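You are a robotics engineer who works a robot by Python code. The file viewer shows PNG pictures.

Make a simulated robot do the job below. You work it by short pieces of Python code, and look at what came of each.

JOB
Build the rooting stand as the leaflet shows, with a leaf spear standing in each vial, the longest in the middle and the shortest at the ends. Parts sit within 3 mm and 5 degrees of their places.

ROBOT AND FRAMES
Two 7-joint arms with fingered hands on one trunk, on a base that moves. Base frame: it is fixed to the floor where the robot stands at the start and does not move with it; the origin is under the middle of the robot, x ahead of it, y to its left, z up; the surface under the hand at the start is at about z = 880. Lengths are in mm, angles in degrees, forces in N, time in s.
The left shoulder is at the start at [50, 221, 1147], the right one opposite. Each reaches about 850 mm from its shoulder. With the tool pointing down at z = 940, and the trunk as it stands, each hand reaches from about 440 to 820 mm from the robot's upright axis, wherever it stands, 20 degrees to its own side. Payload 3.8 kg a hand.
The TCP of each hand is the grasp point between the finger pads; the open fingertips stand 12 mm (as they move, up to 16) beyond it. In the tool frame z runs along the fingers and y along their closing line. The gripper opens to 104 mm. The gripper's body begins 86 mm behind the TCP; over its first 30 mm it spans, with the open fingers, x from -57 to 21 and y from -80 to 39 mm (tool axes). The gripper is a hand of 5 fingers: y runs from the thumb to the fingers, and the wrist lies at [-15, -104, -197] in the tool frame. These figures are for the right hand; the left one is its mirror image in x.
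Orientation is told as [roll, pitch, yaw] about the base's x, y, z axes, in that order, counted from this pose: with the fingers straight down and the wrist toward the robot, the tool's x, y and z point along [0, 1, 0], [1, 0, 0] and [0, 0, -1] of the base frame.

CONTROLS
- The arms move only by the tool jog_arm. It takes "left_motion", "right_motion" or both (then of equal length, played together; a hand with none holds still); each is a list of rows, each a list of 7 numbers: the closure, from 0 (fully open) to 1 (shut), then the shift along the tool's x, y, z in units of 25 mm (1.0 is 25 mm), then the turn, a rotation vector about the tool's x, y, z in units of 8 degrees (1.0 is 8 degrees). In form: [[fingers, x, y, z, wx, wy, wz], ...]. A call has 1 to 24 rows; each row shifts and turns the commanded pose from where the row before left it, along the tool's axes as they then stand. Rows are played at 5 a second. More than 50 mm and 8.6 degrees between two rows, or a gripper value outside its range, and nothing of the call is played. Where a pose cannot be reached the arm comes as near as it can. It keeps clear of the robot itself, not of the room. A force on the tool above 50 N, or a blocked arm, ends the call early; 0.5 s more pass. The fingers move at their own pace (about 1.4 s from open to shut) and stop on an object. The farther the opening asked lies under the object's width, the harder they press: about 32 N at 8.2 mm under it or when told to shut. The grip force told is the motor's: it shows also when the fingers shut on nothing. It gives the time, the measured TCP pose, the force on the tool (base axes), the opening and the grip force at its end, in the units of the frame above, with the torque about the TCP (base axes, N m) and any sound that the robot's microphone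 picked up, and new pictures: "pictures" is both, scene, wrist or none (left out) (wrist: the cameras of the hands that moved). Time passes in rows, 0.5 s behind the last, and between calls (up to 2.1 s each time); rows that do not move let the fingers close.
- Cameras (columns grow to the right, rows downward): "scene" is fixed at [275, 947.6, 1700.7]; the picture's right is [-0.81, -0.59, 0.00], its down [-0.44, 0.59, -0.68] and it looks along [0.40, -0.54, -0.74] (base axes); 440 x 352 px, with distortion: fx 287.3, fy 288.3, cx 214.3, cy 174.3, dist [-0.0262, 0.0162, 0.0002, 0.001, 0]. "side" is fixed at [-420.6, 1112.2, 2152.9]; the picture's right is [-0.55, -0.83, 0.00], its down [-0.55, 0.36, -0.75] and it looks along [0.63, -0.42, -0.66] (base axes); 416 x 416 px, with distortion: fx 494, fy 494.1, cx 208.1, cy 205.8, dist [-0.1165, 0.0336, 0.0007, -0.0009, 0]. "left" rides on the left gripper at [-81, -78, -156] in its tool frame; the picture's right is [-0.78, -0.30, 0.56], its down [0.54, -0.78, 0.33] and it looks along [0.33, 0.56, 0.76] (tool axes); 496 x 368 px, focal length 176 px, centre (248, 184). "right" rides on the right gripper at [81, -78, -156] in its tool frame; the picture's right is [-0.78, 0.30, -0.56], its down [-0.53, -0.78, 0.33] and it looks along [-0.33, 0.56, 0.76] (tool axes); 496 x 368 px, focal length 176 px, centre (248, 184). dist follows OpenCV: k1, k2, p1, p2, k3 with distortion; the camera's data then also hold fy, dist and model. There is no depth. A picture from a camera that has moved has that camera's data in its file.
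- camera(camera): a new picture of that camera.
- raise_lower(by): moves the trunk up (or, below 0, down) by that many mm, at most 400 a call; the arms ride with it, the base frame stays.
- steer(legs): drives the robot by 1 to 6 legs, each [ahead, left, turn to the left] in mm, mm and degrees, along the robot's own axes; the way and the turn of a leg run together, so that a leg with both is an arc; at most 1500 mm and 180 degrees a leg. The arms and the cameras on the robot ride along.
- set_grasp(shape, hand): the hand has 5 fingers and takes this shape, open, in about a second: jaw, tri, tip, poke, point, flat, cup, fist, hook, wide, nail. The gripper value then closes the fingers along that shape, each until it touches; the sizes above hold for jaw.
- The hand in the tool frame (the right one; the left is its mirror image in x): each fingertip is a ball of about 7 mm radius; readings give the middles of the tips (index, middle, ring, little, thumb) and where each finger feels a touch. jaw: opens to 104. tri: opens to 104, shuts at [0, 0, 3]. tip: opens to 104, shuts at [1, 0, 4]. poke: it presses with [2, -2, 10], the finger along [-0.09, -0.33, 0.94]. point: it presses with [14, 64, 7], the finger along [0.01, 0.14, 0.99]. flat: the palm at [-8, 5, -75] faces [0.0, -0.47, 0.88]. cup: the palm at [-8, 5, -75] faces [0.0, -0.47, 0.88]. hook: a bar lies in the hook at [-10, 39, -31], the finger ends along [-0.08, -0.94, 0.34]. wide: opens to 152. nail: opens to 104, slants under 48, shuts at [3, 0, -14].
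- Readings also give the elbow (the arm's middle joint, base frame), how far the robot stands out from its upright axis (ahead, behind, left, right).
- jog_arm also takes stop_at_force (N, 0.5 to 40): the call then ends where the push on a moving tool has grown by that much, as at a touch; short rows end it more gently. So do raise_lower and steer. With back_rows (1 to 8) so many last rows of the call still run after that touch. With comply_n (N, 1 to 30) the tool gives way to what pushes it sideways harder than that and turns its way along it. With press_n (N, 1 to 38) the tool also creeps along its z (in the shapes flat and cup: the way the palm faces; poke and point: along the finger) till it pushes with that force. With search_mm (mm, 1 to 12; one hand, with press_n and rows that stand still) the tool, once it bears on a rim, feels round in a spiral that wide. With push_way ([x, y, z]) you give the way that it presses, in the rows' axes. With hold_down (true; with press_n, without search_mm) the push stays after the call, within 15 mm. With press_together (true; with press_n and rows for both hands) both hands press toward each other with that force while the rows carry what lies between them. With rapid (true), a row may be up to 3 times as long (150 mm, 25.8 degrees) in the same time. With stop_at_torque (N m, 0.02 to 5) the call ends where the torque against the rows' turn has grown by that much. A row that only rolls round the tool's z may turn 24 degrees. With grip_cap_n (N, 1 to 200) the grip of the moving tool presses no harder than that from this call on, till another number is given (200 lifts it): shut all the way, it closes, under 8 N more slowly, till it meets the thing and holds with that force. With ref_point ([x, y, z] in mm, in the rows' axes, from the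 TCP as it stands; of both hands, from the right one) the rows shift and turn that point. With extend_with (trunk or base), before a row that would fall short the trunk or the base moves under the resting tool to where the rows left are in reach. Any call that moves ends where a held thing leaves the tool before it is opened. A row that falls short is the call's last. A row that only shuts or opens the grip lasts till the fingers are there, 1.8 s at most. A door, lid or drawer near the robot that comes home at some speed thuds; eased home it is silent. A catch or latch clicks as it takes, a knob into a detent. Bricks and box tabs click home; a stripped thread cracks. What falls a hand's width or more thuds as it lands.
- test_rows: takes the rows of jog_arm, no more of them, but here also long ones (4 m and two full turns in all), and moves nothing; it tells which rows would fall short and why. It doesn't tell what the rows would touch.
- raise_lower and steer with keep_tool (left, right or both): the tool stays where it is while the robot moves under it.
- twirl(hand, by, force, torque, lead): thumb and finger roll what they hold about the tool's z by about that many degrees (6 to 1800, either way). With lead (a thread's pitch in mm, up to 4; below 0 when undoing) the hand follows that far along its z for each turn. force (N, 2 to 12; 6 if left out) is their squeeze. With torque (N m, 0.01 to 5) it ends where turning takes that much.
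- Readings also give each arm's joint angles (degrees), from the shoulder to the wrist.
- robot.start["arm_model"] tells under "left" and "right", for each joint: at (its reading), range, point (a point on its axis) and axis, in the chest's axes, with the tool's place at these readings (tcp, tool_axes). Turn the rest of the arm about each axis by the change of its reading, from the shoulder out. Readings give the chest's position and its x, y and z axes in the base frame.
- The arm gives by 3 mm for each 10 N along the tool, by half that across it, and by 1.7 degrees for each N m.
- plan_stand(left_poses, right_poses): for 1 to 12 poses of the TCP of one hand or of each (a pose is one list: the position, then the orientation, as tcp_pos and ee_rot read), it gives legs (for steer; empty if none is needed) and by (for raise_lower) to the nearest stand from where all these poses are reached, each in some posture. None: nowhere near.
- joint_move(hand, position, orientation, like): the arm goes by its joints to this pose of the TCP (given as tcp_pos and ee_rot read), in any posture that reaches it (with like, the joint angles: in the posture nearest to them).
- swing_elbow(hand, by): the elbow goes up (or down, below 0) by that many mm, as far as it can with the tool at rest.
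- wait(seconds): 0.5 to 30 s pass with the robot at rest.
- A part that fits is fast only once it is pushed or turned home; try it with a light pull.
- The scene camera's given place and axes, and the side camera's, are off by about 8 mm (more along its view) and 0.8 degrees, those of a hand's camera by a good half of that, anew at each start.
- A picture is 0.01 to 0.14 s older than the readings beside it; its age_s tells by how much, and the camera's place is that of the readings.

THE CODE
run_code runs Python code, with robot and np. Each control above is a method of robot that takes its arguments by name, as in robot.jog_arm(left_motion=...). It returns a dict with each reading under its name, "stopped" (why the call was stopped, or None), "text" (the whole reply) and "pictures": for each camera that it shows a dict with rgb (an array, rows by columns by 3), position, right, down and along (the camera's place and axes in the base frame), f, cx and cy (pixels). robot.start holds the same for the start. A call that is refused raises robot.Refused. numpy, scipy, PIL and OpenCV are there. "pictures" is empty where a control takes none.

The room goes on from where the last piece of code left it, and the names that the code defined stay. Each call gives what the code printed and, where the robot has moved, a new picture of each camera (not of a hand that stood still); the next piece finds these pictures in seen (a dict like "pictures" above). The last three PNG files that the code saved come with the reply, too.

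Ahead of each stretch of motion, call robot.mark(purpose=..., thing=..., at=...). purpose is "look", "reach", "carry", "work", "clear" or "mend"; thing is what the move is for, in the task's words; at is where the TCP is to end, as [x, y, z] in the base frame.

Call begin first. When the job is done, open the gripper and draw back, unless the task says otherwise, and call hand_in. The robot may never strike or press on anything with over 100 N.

Request:
begin()

```text
The code runs in /workdir/runs/start0.
clock: 0.0
left_tcp_pos: [407.6, 397.3, 1156.6]
left_ee_rot: [-0.1, 0.0, 0.0]
left_ft_force: [0.5, 0.3, 0.6]
left_ft_torque: [0.0, -0.01, -0.02]
left_width: 103.8
left_finger_force: 0.0
left_shape: jaw
left_fingertips: [[-5.9, 58.7, 2.7], [11.1, 59.6, 4.2], [28.3, 60.4, 0.0], [43.0, 56.8, -18.8], [0.2, -59.4, 1.9]]
left_joint angles: [19.3, 83.7, 31.2, 116.3, 87.3, -97.2, 23.0]
left_elbow: [78.7, 512.9, 1137.8]
right_tcp_pos: [558.9, 22.8, 1160.3]
right_ee_rot: [0.0, 0.1, 0.0]
right_ft_force: [-0.1, -0.2, -0.8]
right_ft_torque: [0.0, 0.0, 0.02]
right_width: 103.5
right_finger_force: 0.1
right_shape: jaw
right_fingertips: [[6.5, 57.7, 3.1], [-11.0, 59.0, 3.7], [-27.7, 58.9, 0.2], [-43.0, 57.1, -18.5], [0.0, -59.4, 1.8]]
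right_joint angles: [108.3, 13.3, -67.1, 81.5, -118.6, 100.6, -119.8]
right_elbow: [334.9, -261.0, 1207.2]
trunk travel left (down, up): [-225.0, 231.0]
robot x, y, heading: [-0.7, -1.6, -0.1]
stands out: [634.0, 316.0, 579.0, 336.0]
chest position: [12.5, -0.7, 1152.2]
chest axes: [[0.99, 0.0, -0.1411], [0.0, 1.0, -0.0001], [0.1411, 0.0001, 0.99]]
at 0 s; pictures: scene, right, left, side
```

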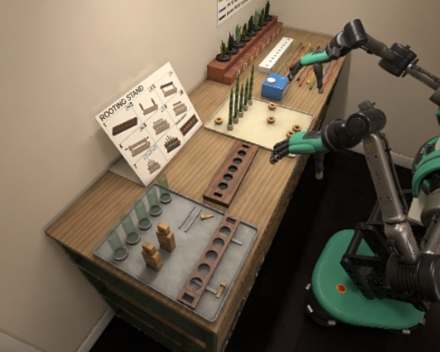

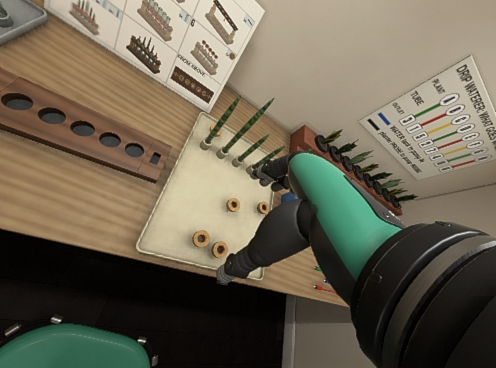

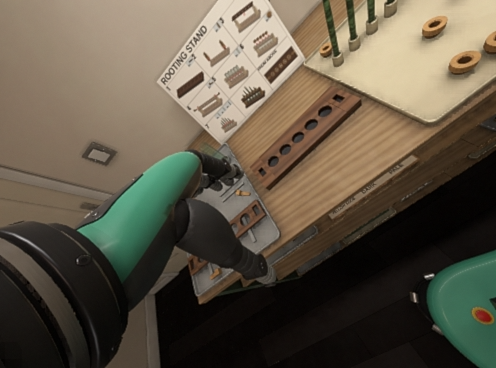

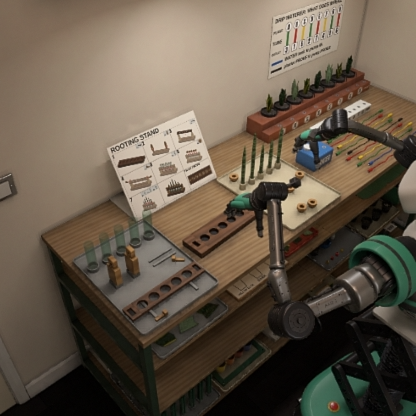

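```python
import numpy as np, cv2, os
from PIL import Image
print(robot.start.keys())
for k,v in robot.start['pictures'].items():
    print(k,{a:(b if a!='rgb' else b.shape) for a,b in v.items()})
print(robot.start['arm_model'])
def up(img,box,s,name):
    x0,y0,x1,y1=box
    im=Image.fromarray(img[y0:y1,x0:x1]).resize(((x1-x0)*s,(y1-y0)*s),Image.LANCZOS)
    im.save(name)
P0=robot.start['pictures']
up(P0['scene']['rgb'],(85,55,215,195),8,'a.png')
up(P0['scene']['rgb'],(80,170,270,330),6,'b.png')
up(P0['left']['rgb'],(145,0,315,150),7,'c.png')
print(os.getcwd())
```

```text
dict_keys(['stopped', 'text', 'clock', 'left_tcp_pos', 'left_ee_rot', 'left_ft_force', 'left_ft_torque', 'left_width', 'left_finger_force', 'left_shape', 'left_fingertips', 'left_joint angles', 'left_elbow', 'right_tcp_pos', 'right_ee_rot', 'right_ft_force', 'right_ft_torque', 'right_width', 'right_finger_force', 'right_shape', 'right_fingertips', 'right_joint angles', 'right_elbow', 'trunk travel left (down, up)', 'robot x, y, heading', 'stands out', 'chest position', 'chest axes', 'pictures', 'arm_model'])
scene {'position': array([ 275. ,  947.6, 1700.7]), 'right': array([-0.8051, -0.5931,  0.    ]), 'down': array([-0.4376,  0.594 , -0.675 ]), 'along': array([ 0.4004, -0.5435, -0.7378]), 'f': 287.3, 'cx': 214.3, 'cy': 174.3, 'fy': 288.3, 'dist': array([-0.0262,  0.0162,  0.0002,  0.001 ,  0.    ]), 'model': 'radial', 'age_s': 0.096, 'rgb': (352, 440, 3)}
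right {'position': array([ 480.7,  103.8, 1315.1]), 'right': array([ 0.2965, -0.7758,  0.5569]), 'down': array([-0.7766, -0.5353, -0.3323]), 'along': array([ 0.5559, -0.3339, -0.7612]), 'f': 176.3, 'cx': 248.0, 'cy': 184.0, 'age_s': 0.12, 'rgb': (368, 496, 3)}
left {'position': array([ 330.8,  315.9, 1311.9]), 'right': array([-0.295 , -0.7752, -0.5587]), 'down': array([-0.7765,  0.5352, -0.3326]), 'along': array([ 0.5568,  0.3356, -0.7598]), 'f': 176.3, 'cx': 248.0, 'cy': 184.0, 'age_s': 0.107, 'rgb': (368, 496, 3)}
side {'position': array([-420.6, 1112.2, 2152.9]), 'right': array([-0.5532, -0.833 ,  0.    ]), 'down': array([-0.5465,  0.3629, -0.7548]), 'along': array([ 0.6288, -0.4175, -0.656 ]), 'f': 494.0, 'cx': 208.1, 'cy': 205.8, 'fy': 494.1, 'dist': array([-0.1165,  0.0336,  0.0007, -0.0009,  0.    ]), 'model': 'radial', 'age_s': 0.099, 'rgb': (416, 416, 3)}
{'left': {'at': [19.28, 83.74, 31.25, 116.27, 87.26, -97.23, 23.04], 'range': [[-66.0, 170.0], [-23.0, 147.0], [-147.0, 147.0], [2.0, 144.0], [-164.0, 164.0], [-115.0, 115.0], [-172.0, 172.0]], 'point': [[39.7, 151.9, 0.2], [39.7, 221.0, 0.3], [42.8, 308.0, -8.8], [69.0, 512.9, -7.0], [136.6, 499.2, 77.5], [260.3, 412.3, 241.5], [299.3, 412.3, 202.7]], 'axis': [[0.0, -1.0, -0.0001], [0.9438, 0.0, 0.3304], [-0.036, -0.994, 0.1028], [0.7704, -0.0932, -0.6307], [-0.5548, 0.3893, -0.7352], [-0.2769, -0.9198, -0.2781], [-0.7085, -0.0001, 0.7057]], 'slides': [False, False, False, False, False, False, False], 'tcp': [391.5, 397.4, 60.9], 'tool_axes': [[0.0007, 1.0, 0.0009], [0.99, -0.0008, 0.1411], [0.1411, 0.0008, -0.99]]}, 'right': {'at': [108.32, 13.29, -67.14, 81.48, -118.58, 100.59, -119.82], 'range': [[-66.0, 170.0], [-23.0, 147.0], [-147.0, 147.0], [2.0, 144.0], [-164.0, 164.0], [-115.0, 115.0], [-172.0, 172.0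]], 'point': [[39.7, -152.2, 0.2], [39.7, -221.2, 0.2], [120.6, -241.4, 27.0], [311.8, -261.9, 102.5], [361.0, -183.0, 159.5], [409.0, 7.2, 265.7], [447.9, 7.2, 226.8]], 'axis': [[0.0, -1.0, -0.0001], [0.3145, 0.0001, -0.9492], [0.9238, -0.2299, 0.3061], [-0.3746, -0.3782, 0.8465], [0.2149, 0.8527, 0.4761], [-0.6129, 0.4973, -0.6141], [0.708, 0.0004, -0.7063]], 'slides': [False, False, False, False, False, False, False], 'tcp': [540.1, 22.3, 85.0], 'tool_axes': [[-0.0002, 1.0, 0.0003], [0.9901, 0.0001, 0.1404], [0.1404, 0.0004, -0.9901]]}}
/workdir/runs/start0
at 0 s; pictures: a.png, b.png, c.png
```

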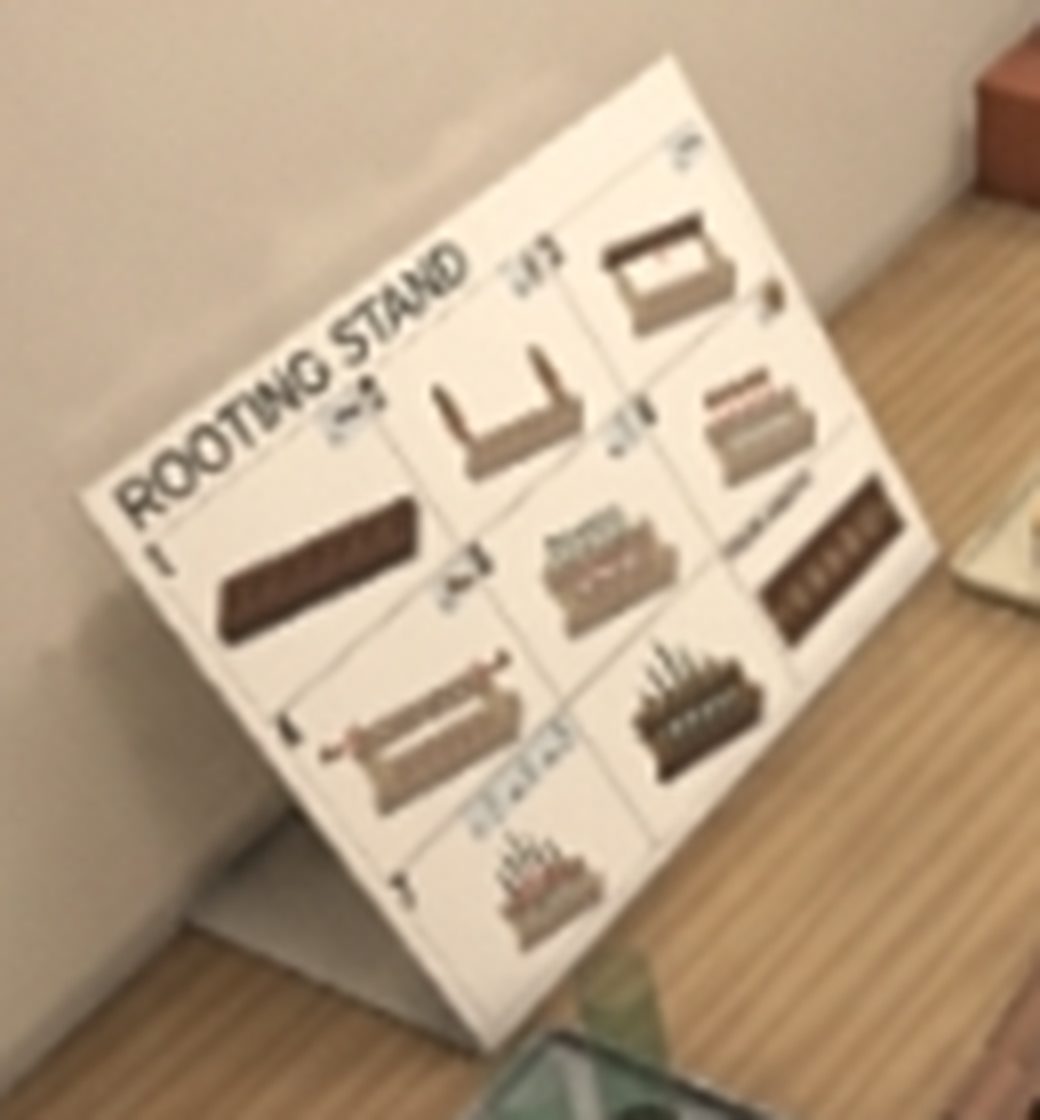

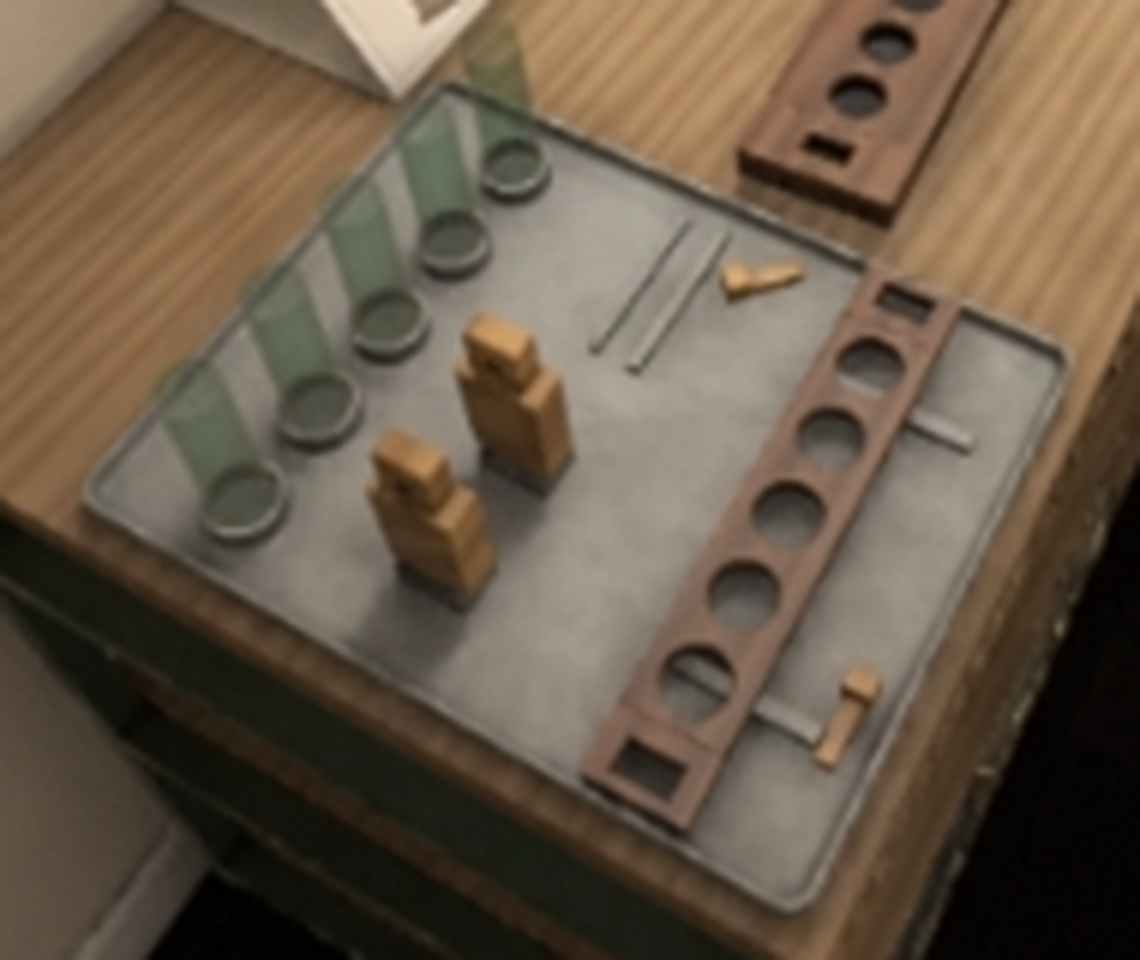

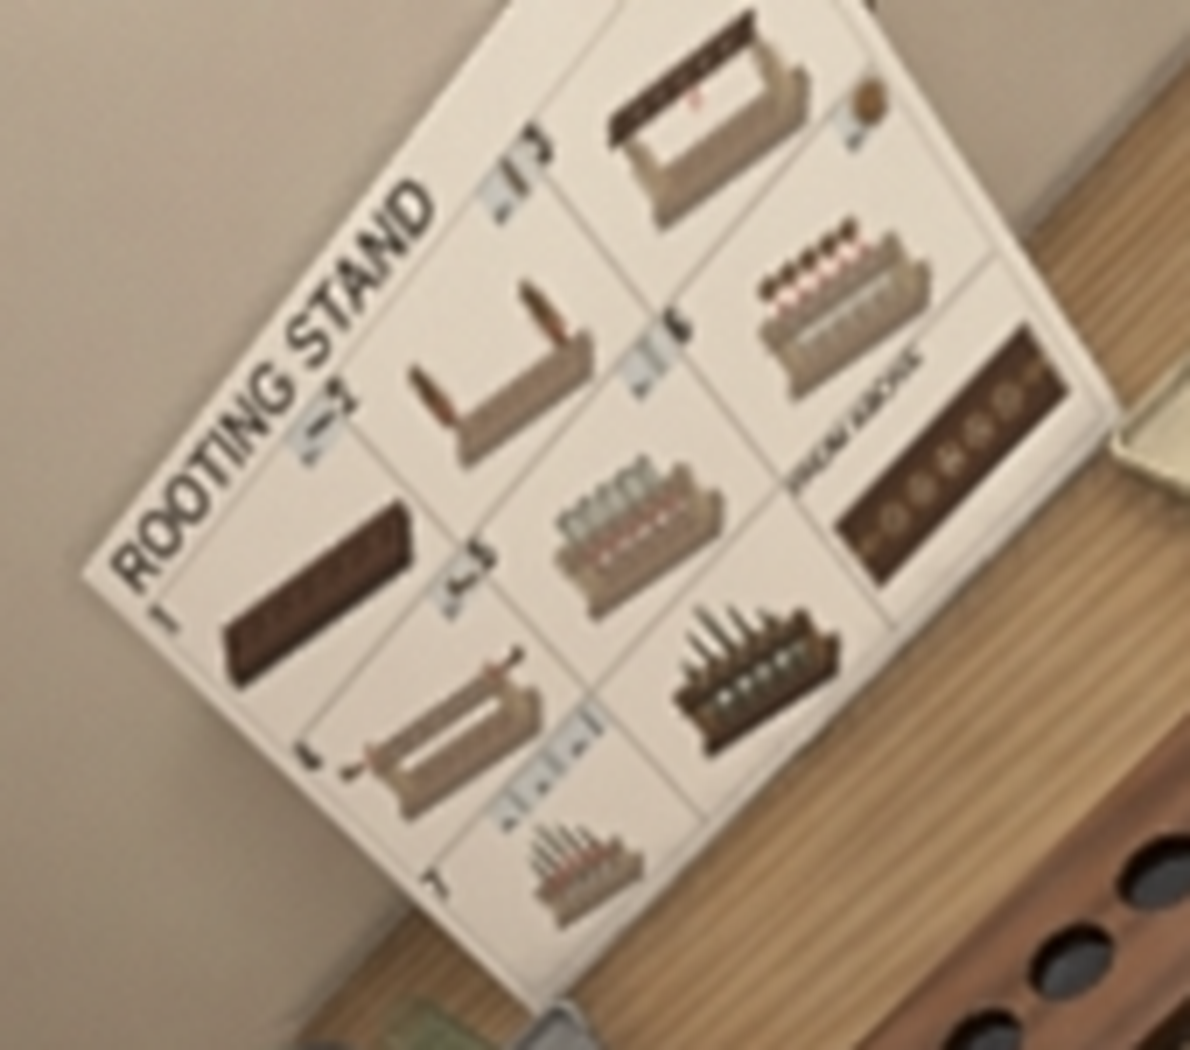

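```python
up(P0['right']['rgb'],(0,0,300,290),4,'a.png')
up(P0['scene']['rgb'],(190,60,330,220),7,'b.png')
up(P0['side']['rgb'],(60,100,350,340),4,'c.png')
```

```text
at 0 s; pictures: a.png, b.png, c.png
```

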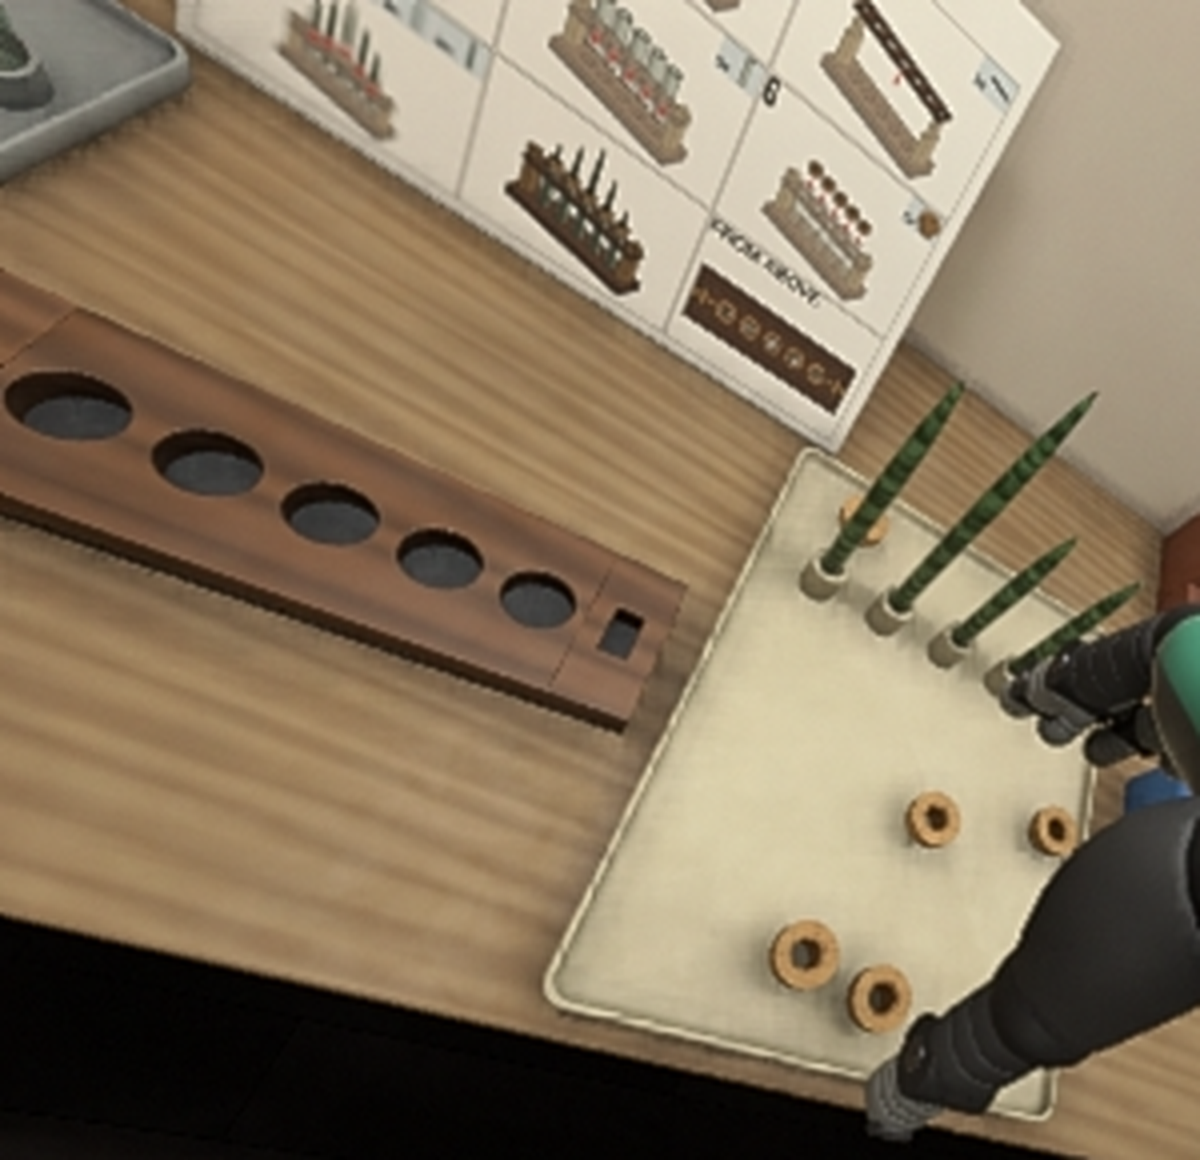

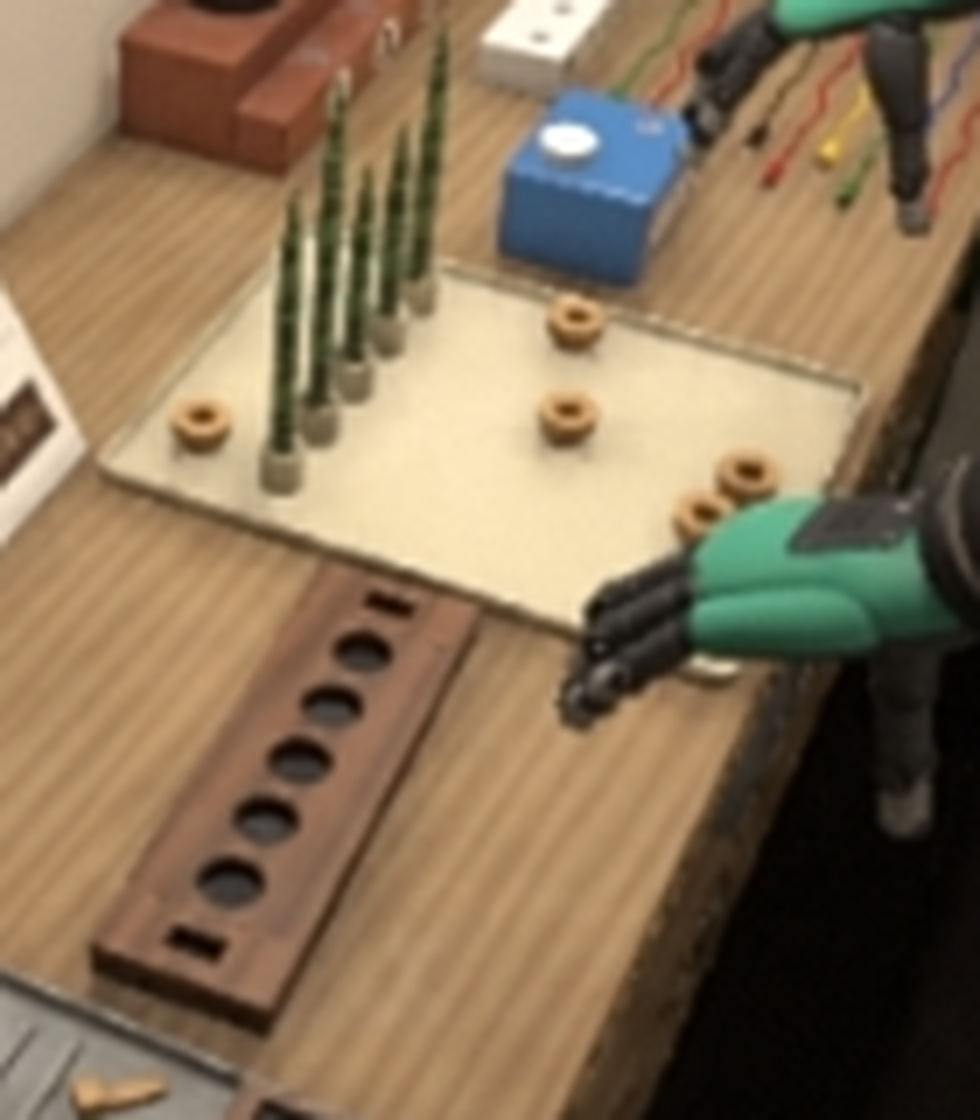

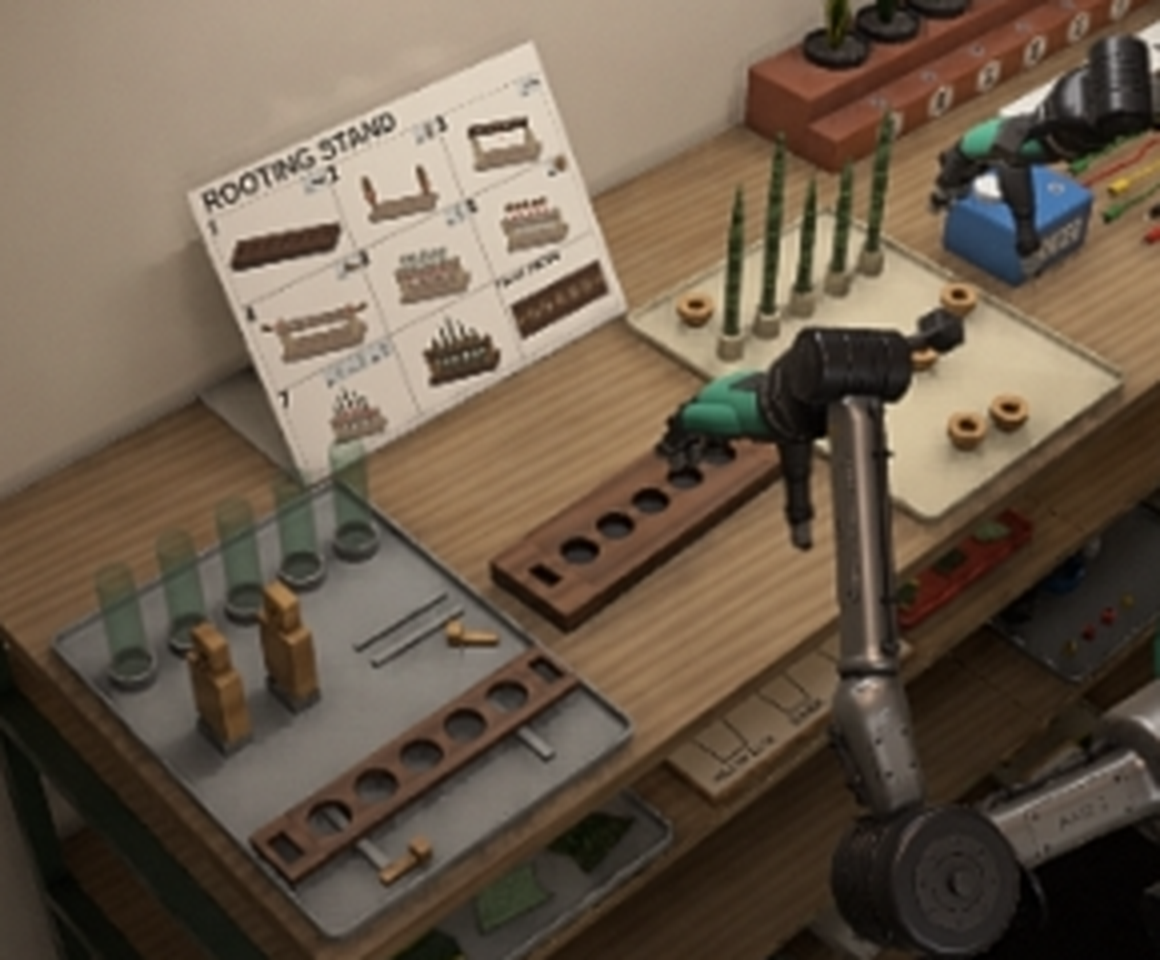

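```python
from scipy.spatial.transform import Rotation as Rot
from scipy.optimize import least_squares
import time
def grab(name,n=6):
    acc=None
    for i in range(n):
        r=robot.camera(camera=name)
        p=r['pictures'][name]
        acc=p['rgb'].astype(float) if acc is None else acc+p['rgb']
    p=dict(p); p['rgb']=np.clip(acc/n+.5,0,255).astype(np.uint8); p['rgbf']=acc/n
    return p
t=time.time()
A={k:grab(k,8) for k in ['scene','side','left','right']}
print(time.time()-t)
r=robot.camera(camera='scene'); print(r['text'])
def proj(c,X):
    X=np.atleast_2d(np.array(X,float))-c['position']
    z=X@c['along']; x=X@c['right']/z; y=X@c['down']/z
    if 'dist' in c:
        k1,k2,p1,p2,k3=c['dist']; r2=x*x+y*y; q=1+k1*r2+k2*r2**2+k3*r2**3
        x,y=x*q+2*p1*x*y+p2*(r2+2*x*x), y*q+p1*(r2+2*y*y)+2*p2*x*y
    return np.stack([c['f']*x+c['cx'],c.get('fy',c['f'])*y+c['cy']],1)
def ray(c,uv):
    u,v=uv; x=(u-c['cx'])/c['f']; y=(v-c['cy'])/c.get('fy',c['f'])
    if 'dist' in c:
        k1,k2,p1,p2,k3=c['dist']; x0,y0=x,y
        for i in range(20):
            r2=x*x+y*y; q=1+k1*r2+k2*r2**2+k3*r2**3
            x=(x0-2*p1*x*y-p2*(r2+2*x*x))/q; y=(y0-p1*(r2+2*y*y)-2*p2*x*y)/q
    d=c['right']*x+c['down']*y+c['along']; return d/np.linalg.norm(d)
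def onz(c,uv,z):
    d=ray(c,uv); return c['position']+d*(z-c['position'][2])/d[2]
def tri(obs):
    M=np.zeros((3,3)); b=np.zeros(3)
    for c,uv in obs:
        d=ray(c,uv); Q=np.eye(3)-np.outer(d,d); M+=Q; b+=Q@c['position']
    X=np.linalg.solve(M,b)
    return X,[np.round(proj(c,X)[0]-uv,1) for c,uv in obs]
def ortho(c,xr,yr,z,s,name=None,grid=20):
    # top view: up = +x, right = -y
    xs=np.arange(xr[1],xr[0],-1/s); ys=np.arange(yr[1],yr[0],-1/s)
    Y,X=np.meshgrid(ys,xs); P=np.stack([X.ravel(),Y.ravel(),np.full(X.size,z)],1)
    uv=proj(c,P).reshape(X.shape+(2,)).astype(np.float32)
    im=cv2.remap(c['rgb'],uv[...,0]-OFF,uv[...,1]-OFF,cv2.INTER_CUBIC)
    if grid:
        for x in range(int(np.ceil(xr[0]/grid))*grid,int(xr[1]),grid):
            v=int(round((xr[1]-x)*s)); cv2.line(im,(0,v),(8,v),(0,255,255),1); cv2.putText(im,str(x),(10,v+4),0,0.4,(0,255,255),1)
            for y in range(int(np.ceil(yr[0]/grid))*grid,int(yr[1]),grid):
                u=int(round((yr[1]-y)*s)); cv2.circle(im,(u,v),1,(0,255,255),-1)
        for y in range(int(np.ceil(yr[0]/grid))*grid,int(yr[1]),grid):
            u=int(round((yr[1]-y)*s)); cv2.line(im,(u,0),(u,8),(0,255,255),1); cv2.putText(im,str(y),(u-12,20),0,0.4,(0,255,255),1)
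    if name: Image.fromarray(im).save(name)
    return im
OFF=0.0
np.set_printoptions(precision=2,suppress=True,linewidth=150)
ortho(A['scene'],(380,950),(-250,900),880,1.2,'a.png',50)
ortho(A['side'],(380,950),(-250,900),880,1.2,'b.png',50)
ortho(A['left'],(380,950),(-250,900),880,1.2,'c.png',50)
```

```text
19.292069673538208
taken
at 0 s; pictures: a.png, b.png, c.png
```

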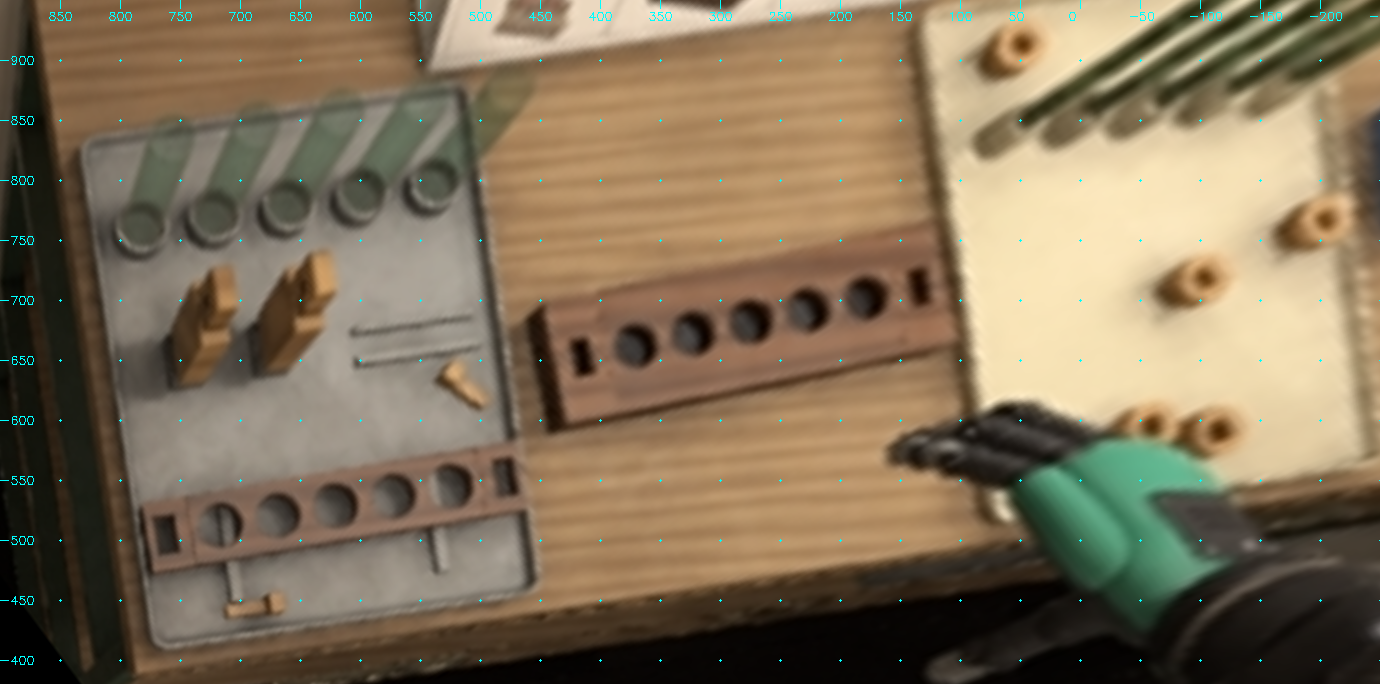

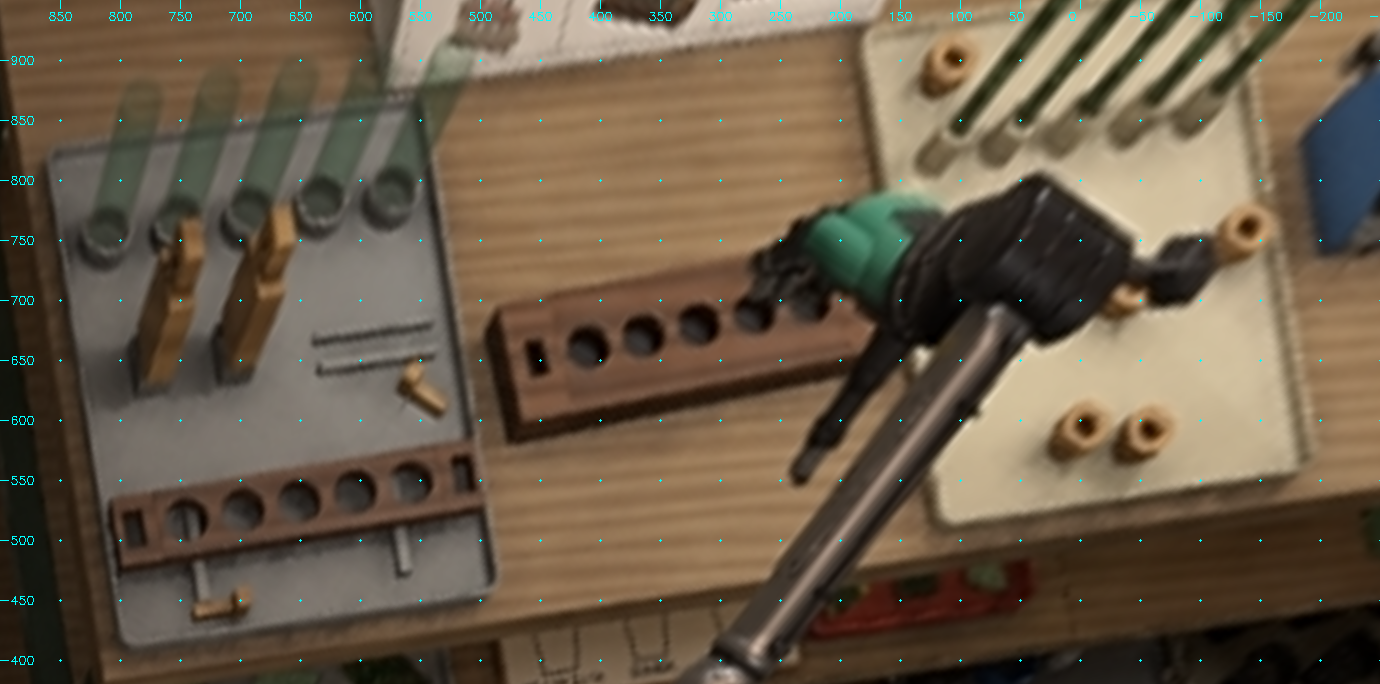

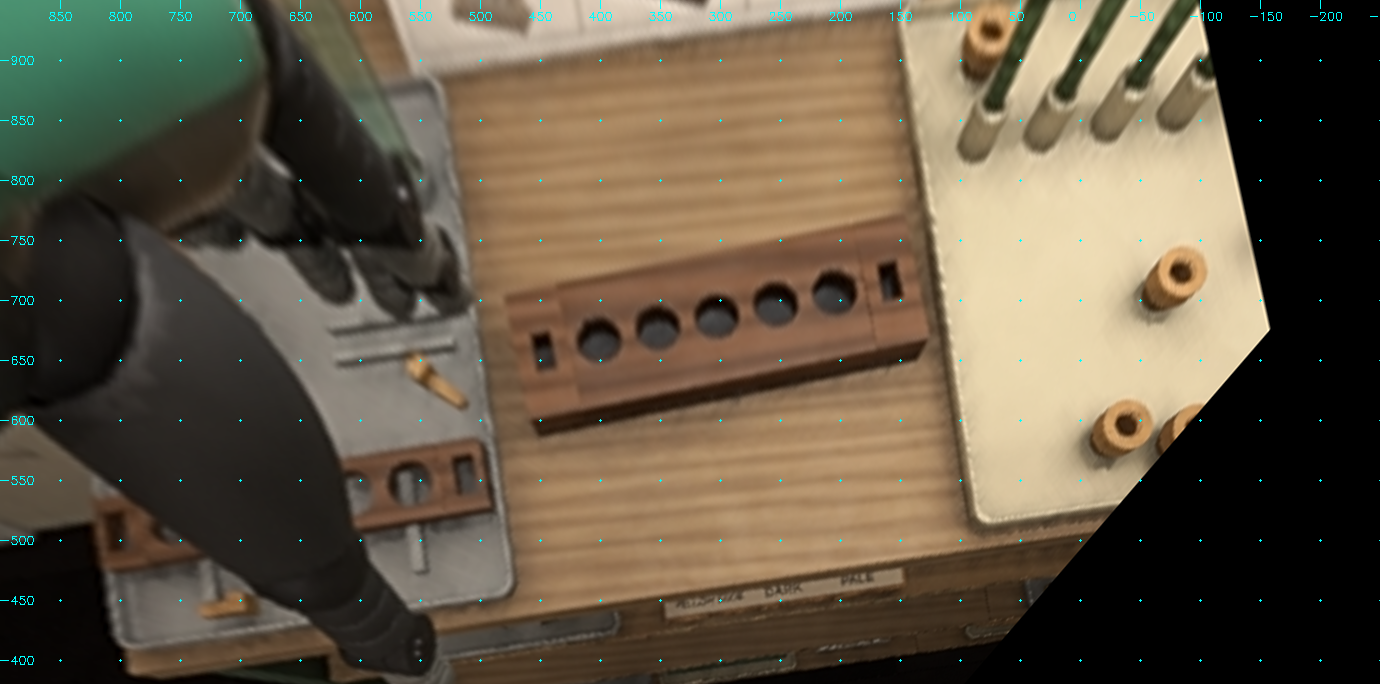

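```python
def rect(img,corners,W,H,name):
    M=cv2.getPerspectiveTransform(np.float32(corners),np.float32([[0,0],[W,0],[W,H],[0,H]]))
    im=cv2.warpPerspective(img,M,(W,H),flags=cv2.INTER_LANCZOS4); Image.fromarray(im).save(name); return im
def zoom(c,box,s,name=None,pts=None,step=10,gain=1.0):
    x0,y0,x1,y1=box
    img=c['rgb'] if isinstance(c,dict) else c
    M=np.float32([[s,0,(-x0)*s],[0,s,(-y0)*s]])   # pixel centre (x0,y0) -> (0,0)
    im=cv2.warpAffine(img,M,(int((x1-x0)*s),int((y1-y0)*s)),flags=cv2.INTER_CUBIC)
    if gain!=1: im=np.clip(im.astype(float)*gain,0,255).astype(np.uint8)
    im=np.ascontiguousarray(im)
    if step:
        for x in range(int(np.ceil(x0/step))*step,x1,step):
            u=int((x-x0)*s); cv2.line(im,(u,0),(u,7),(0,255,255),1); cv2.putText(im,str(x),(u-10,18),0,0.38,(0,255,255),1)
        for y in range(int(np.ceil(y0/step))*step,y1,step):
            v=int((y-y0)*s); cv2.line(im,(0,v),(7,v),(0,255,255),1); cv2.putText(im,str(y),(8,v+4),0,0.38,(0,255,255),1)
    if pts is not None:
        for p in pts:
            u,v=(p[0]-x0)*s,(p[1]-y0)*s
            if abs(u)<1e4 and abs(v)<1e4: cv2.circle(im,(int(round(u*16)),int(round(v*16))),24,(255,0,255),-1,cv2.LINE_AA,4)
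    if name: Image.fromarray(im).save(name)
    return im
rect(A['scene']['rgb'],[(94.3,116.5),(168,61),(201.8,123),(145,186.5)],1400,1100,'a.png')
rect(A['left']['rgb'],[(156.3,81.5),(240.0,-28),(304.5,58),(221.5,144)],1400,1100,'b.png')
zoom(A['right'],(30,0,280,120),6,'c.png')
```

```text
at 0 s; pictures: a.png, b.png, c.png
```

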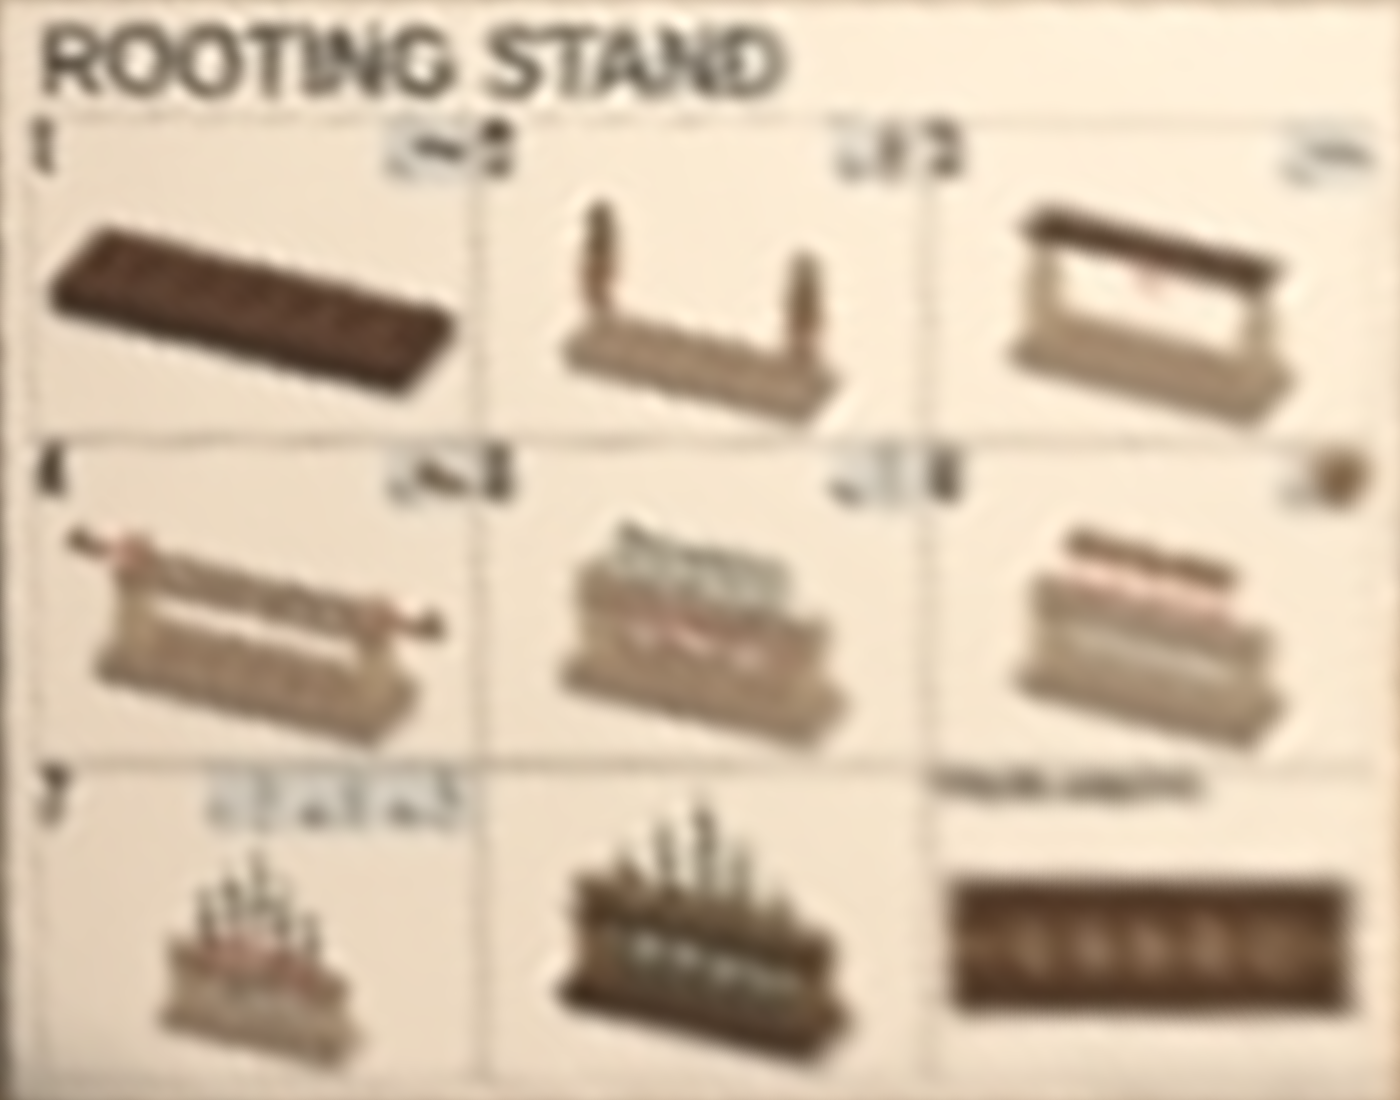

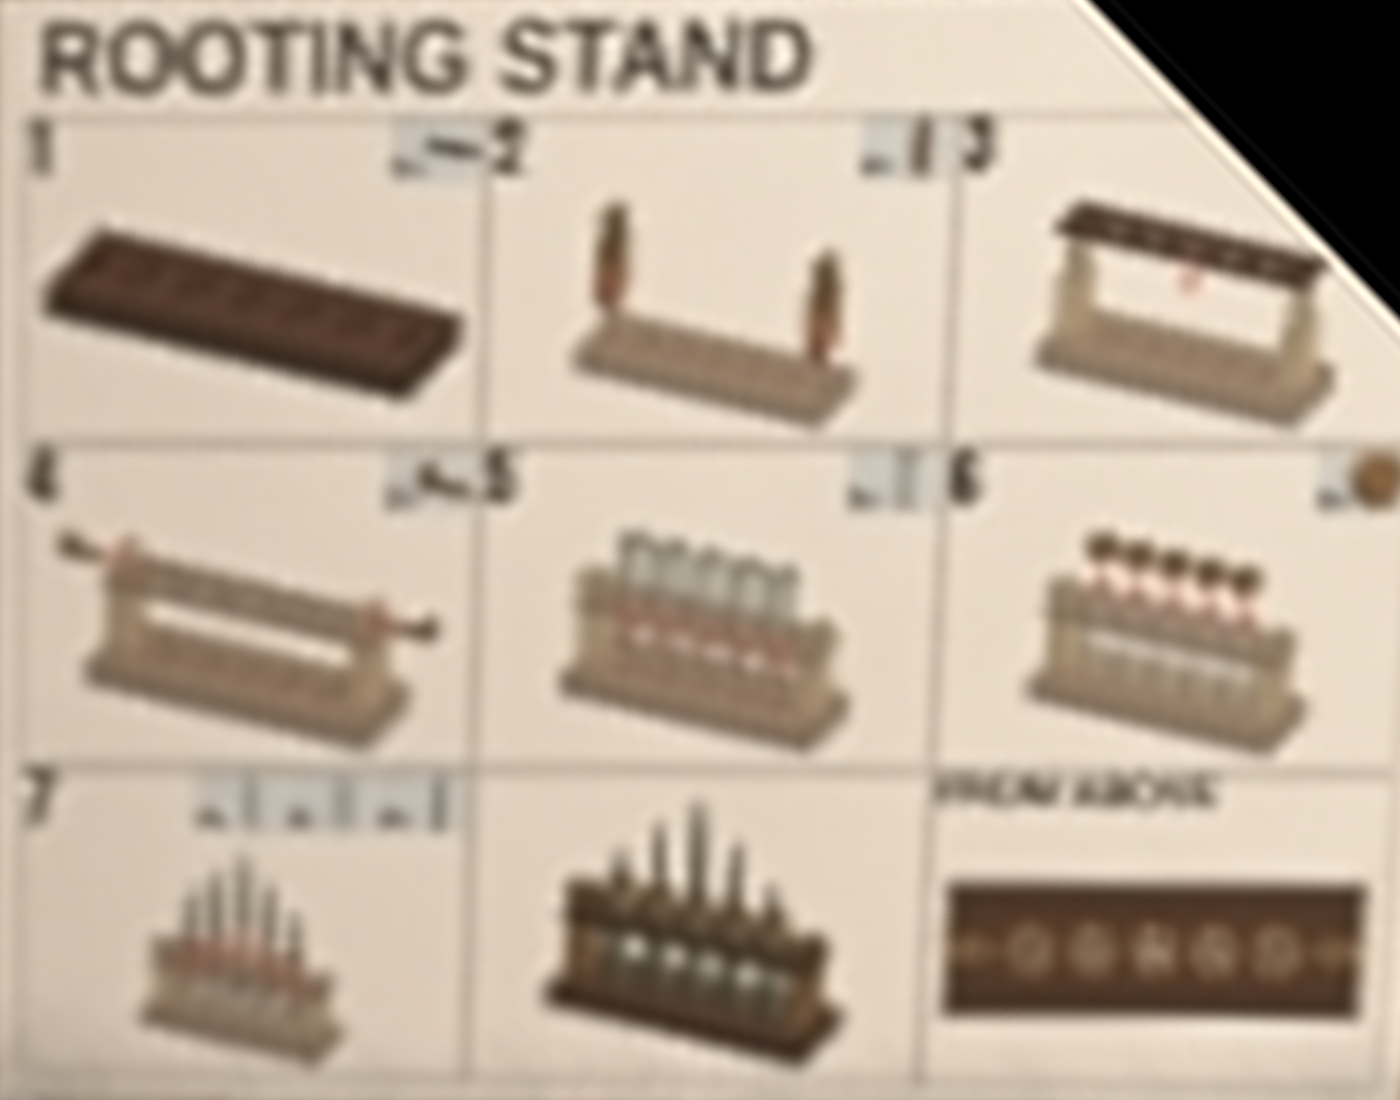

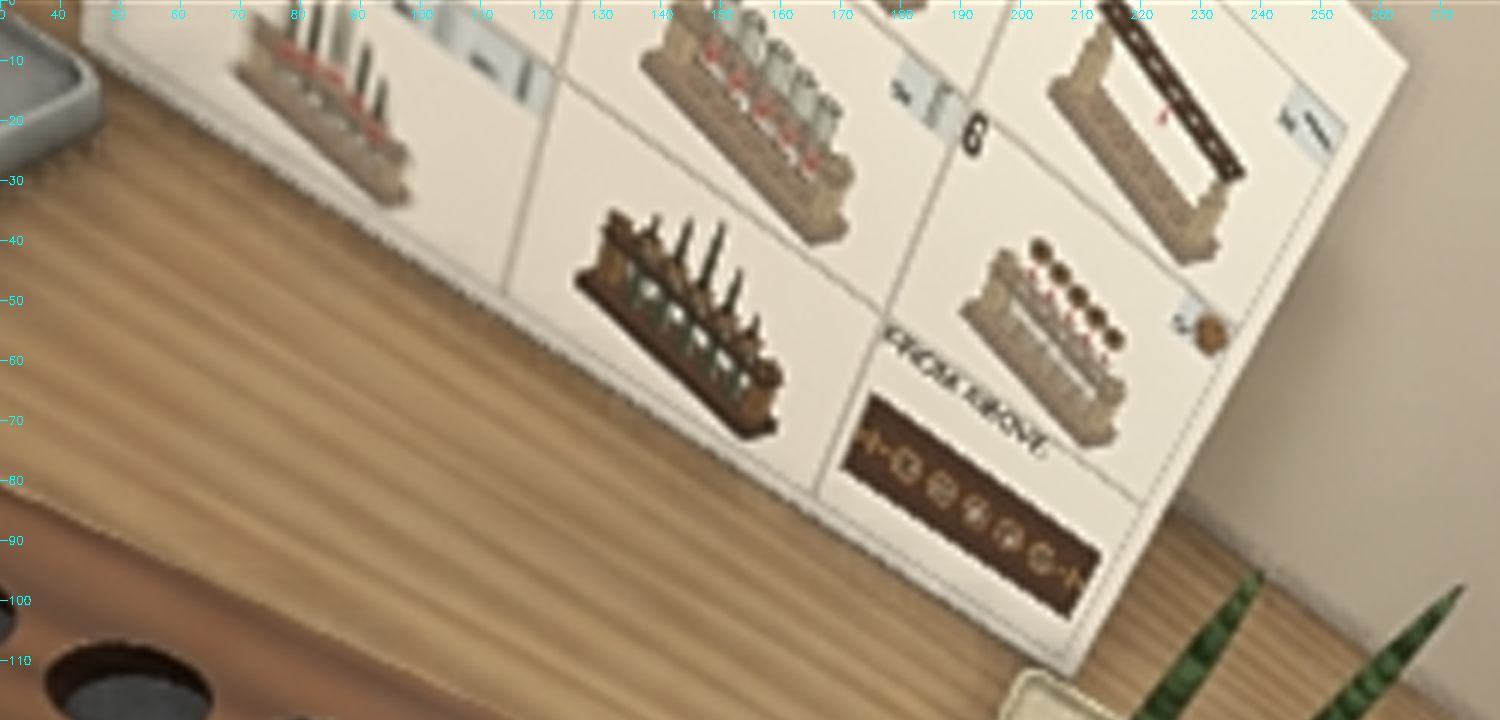

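```python
zoom(A['scene'],(165,130,275,240),10,'a.png')
zoom(A['scene'],(85,170,265,325),7,'b.png')
zoom(A['side'],(65,200,265,340),7,'c.png')
```

```text
at 0 s; pictures: a.png, b.png, c.png
```

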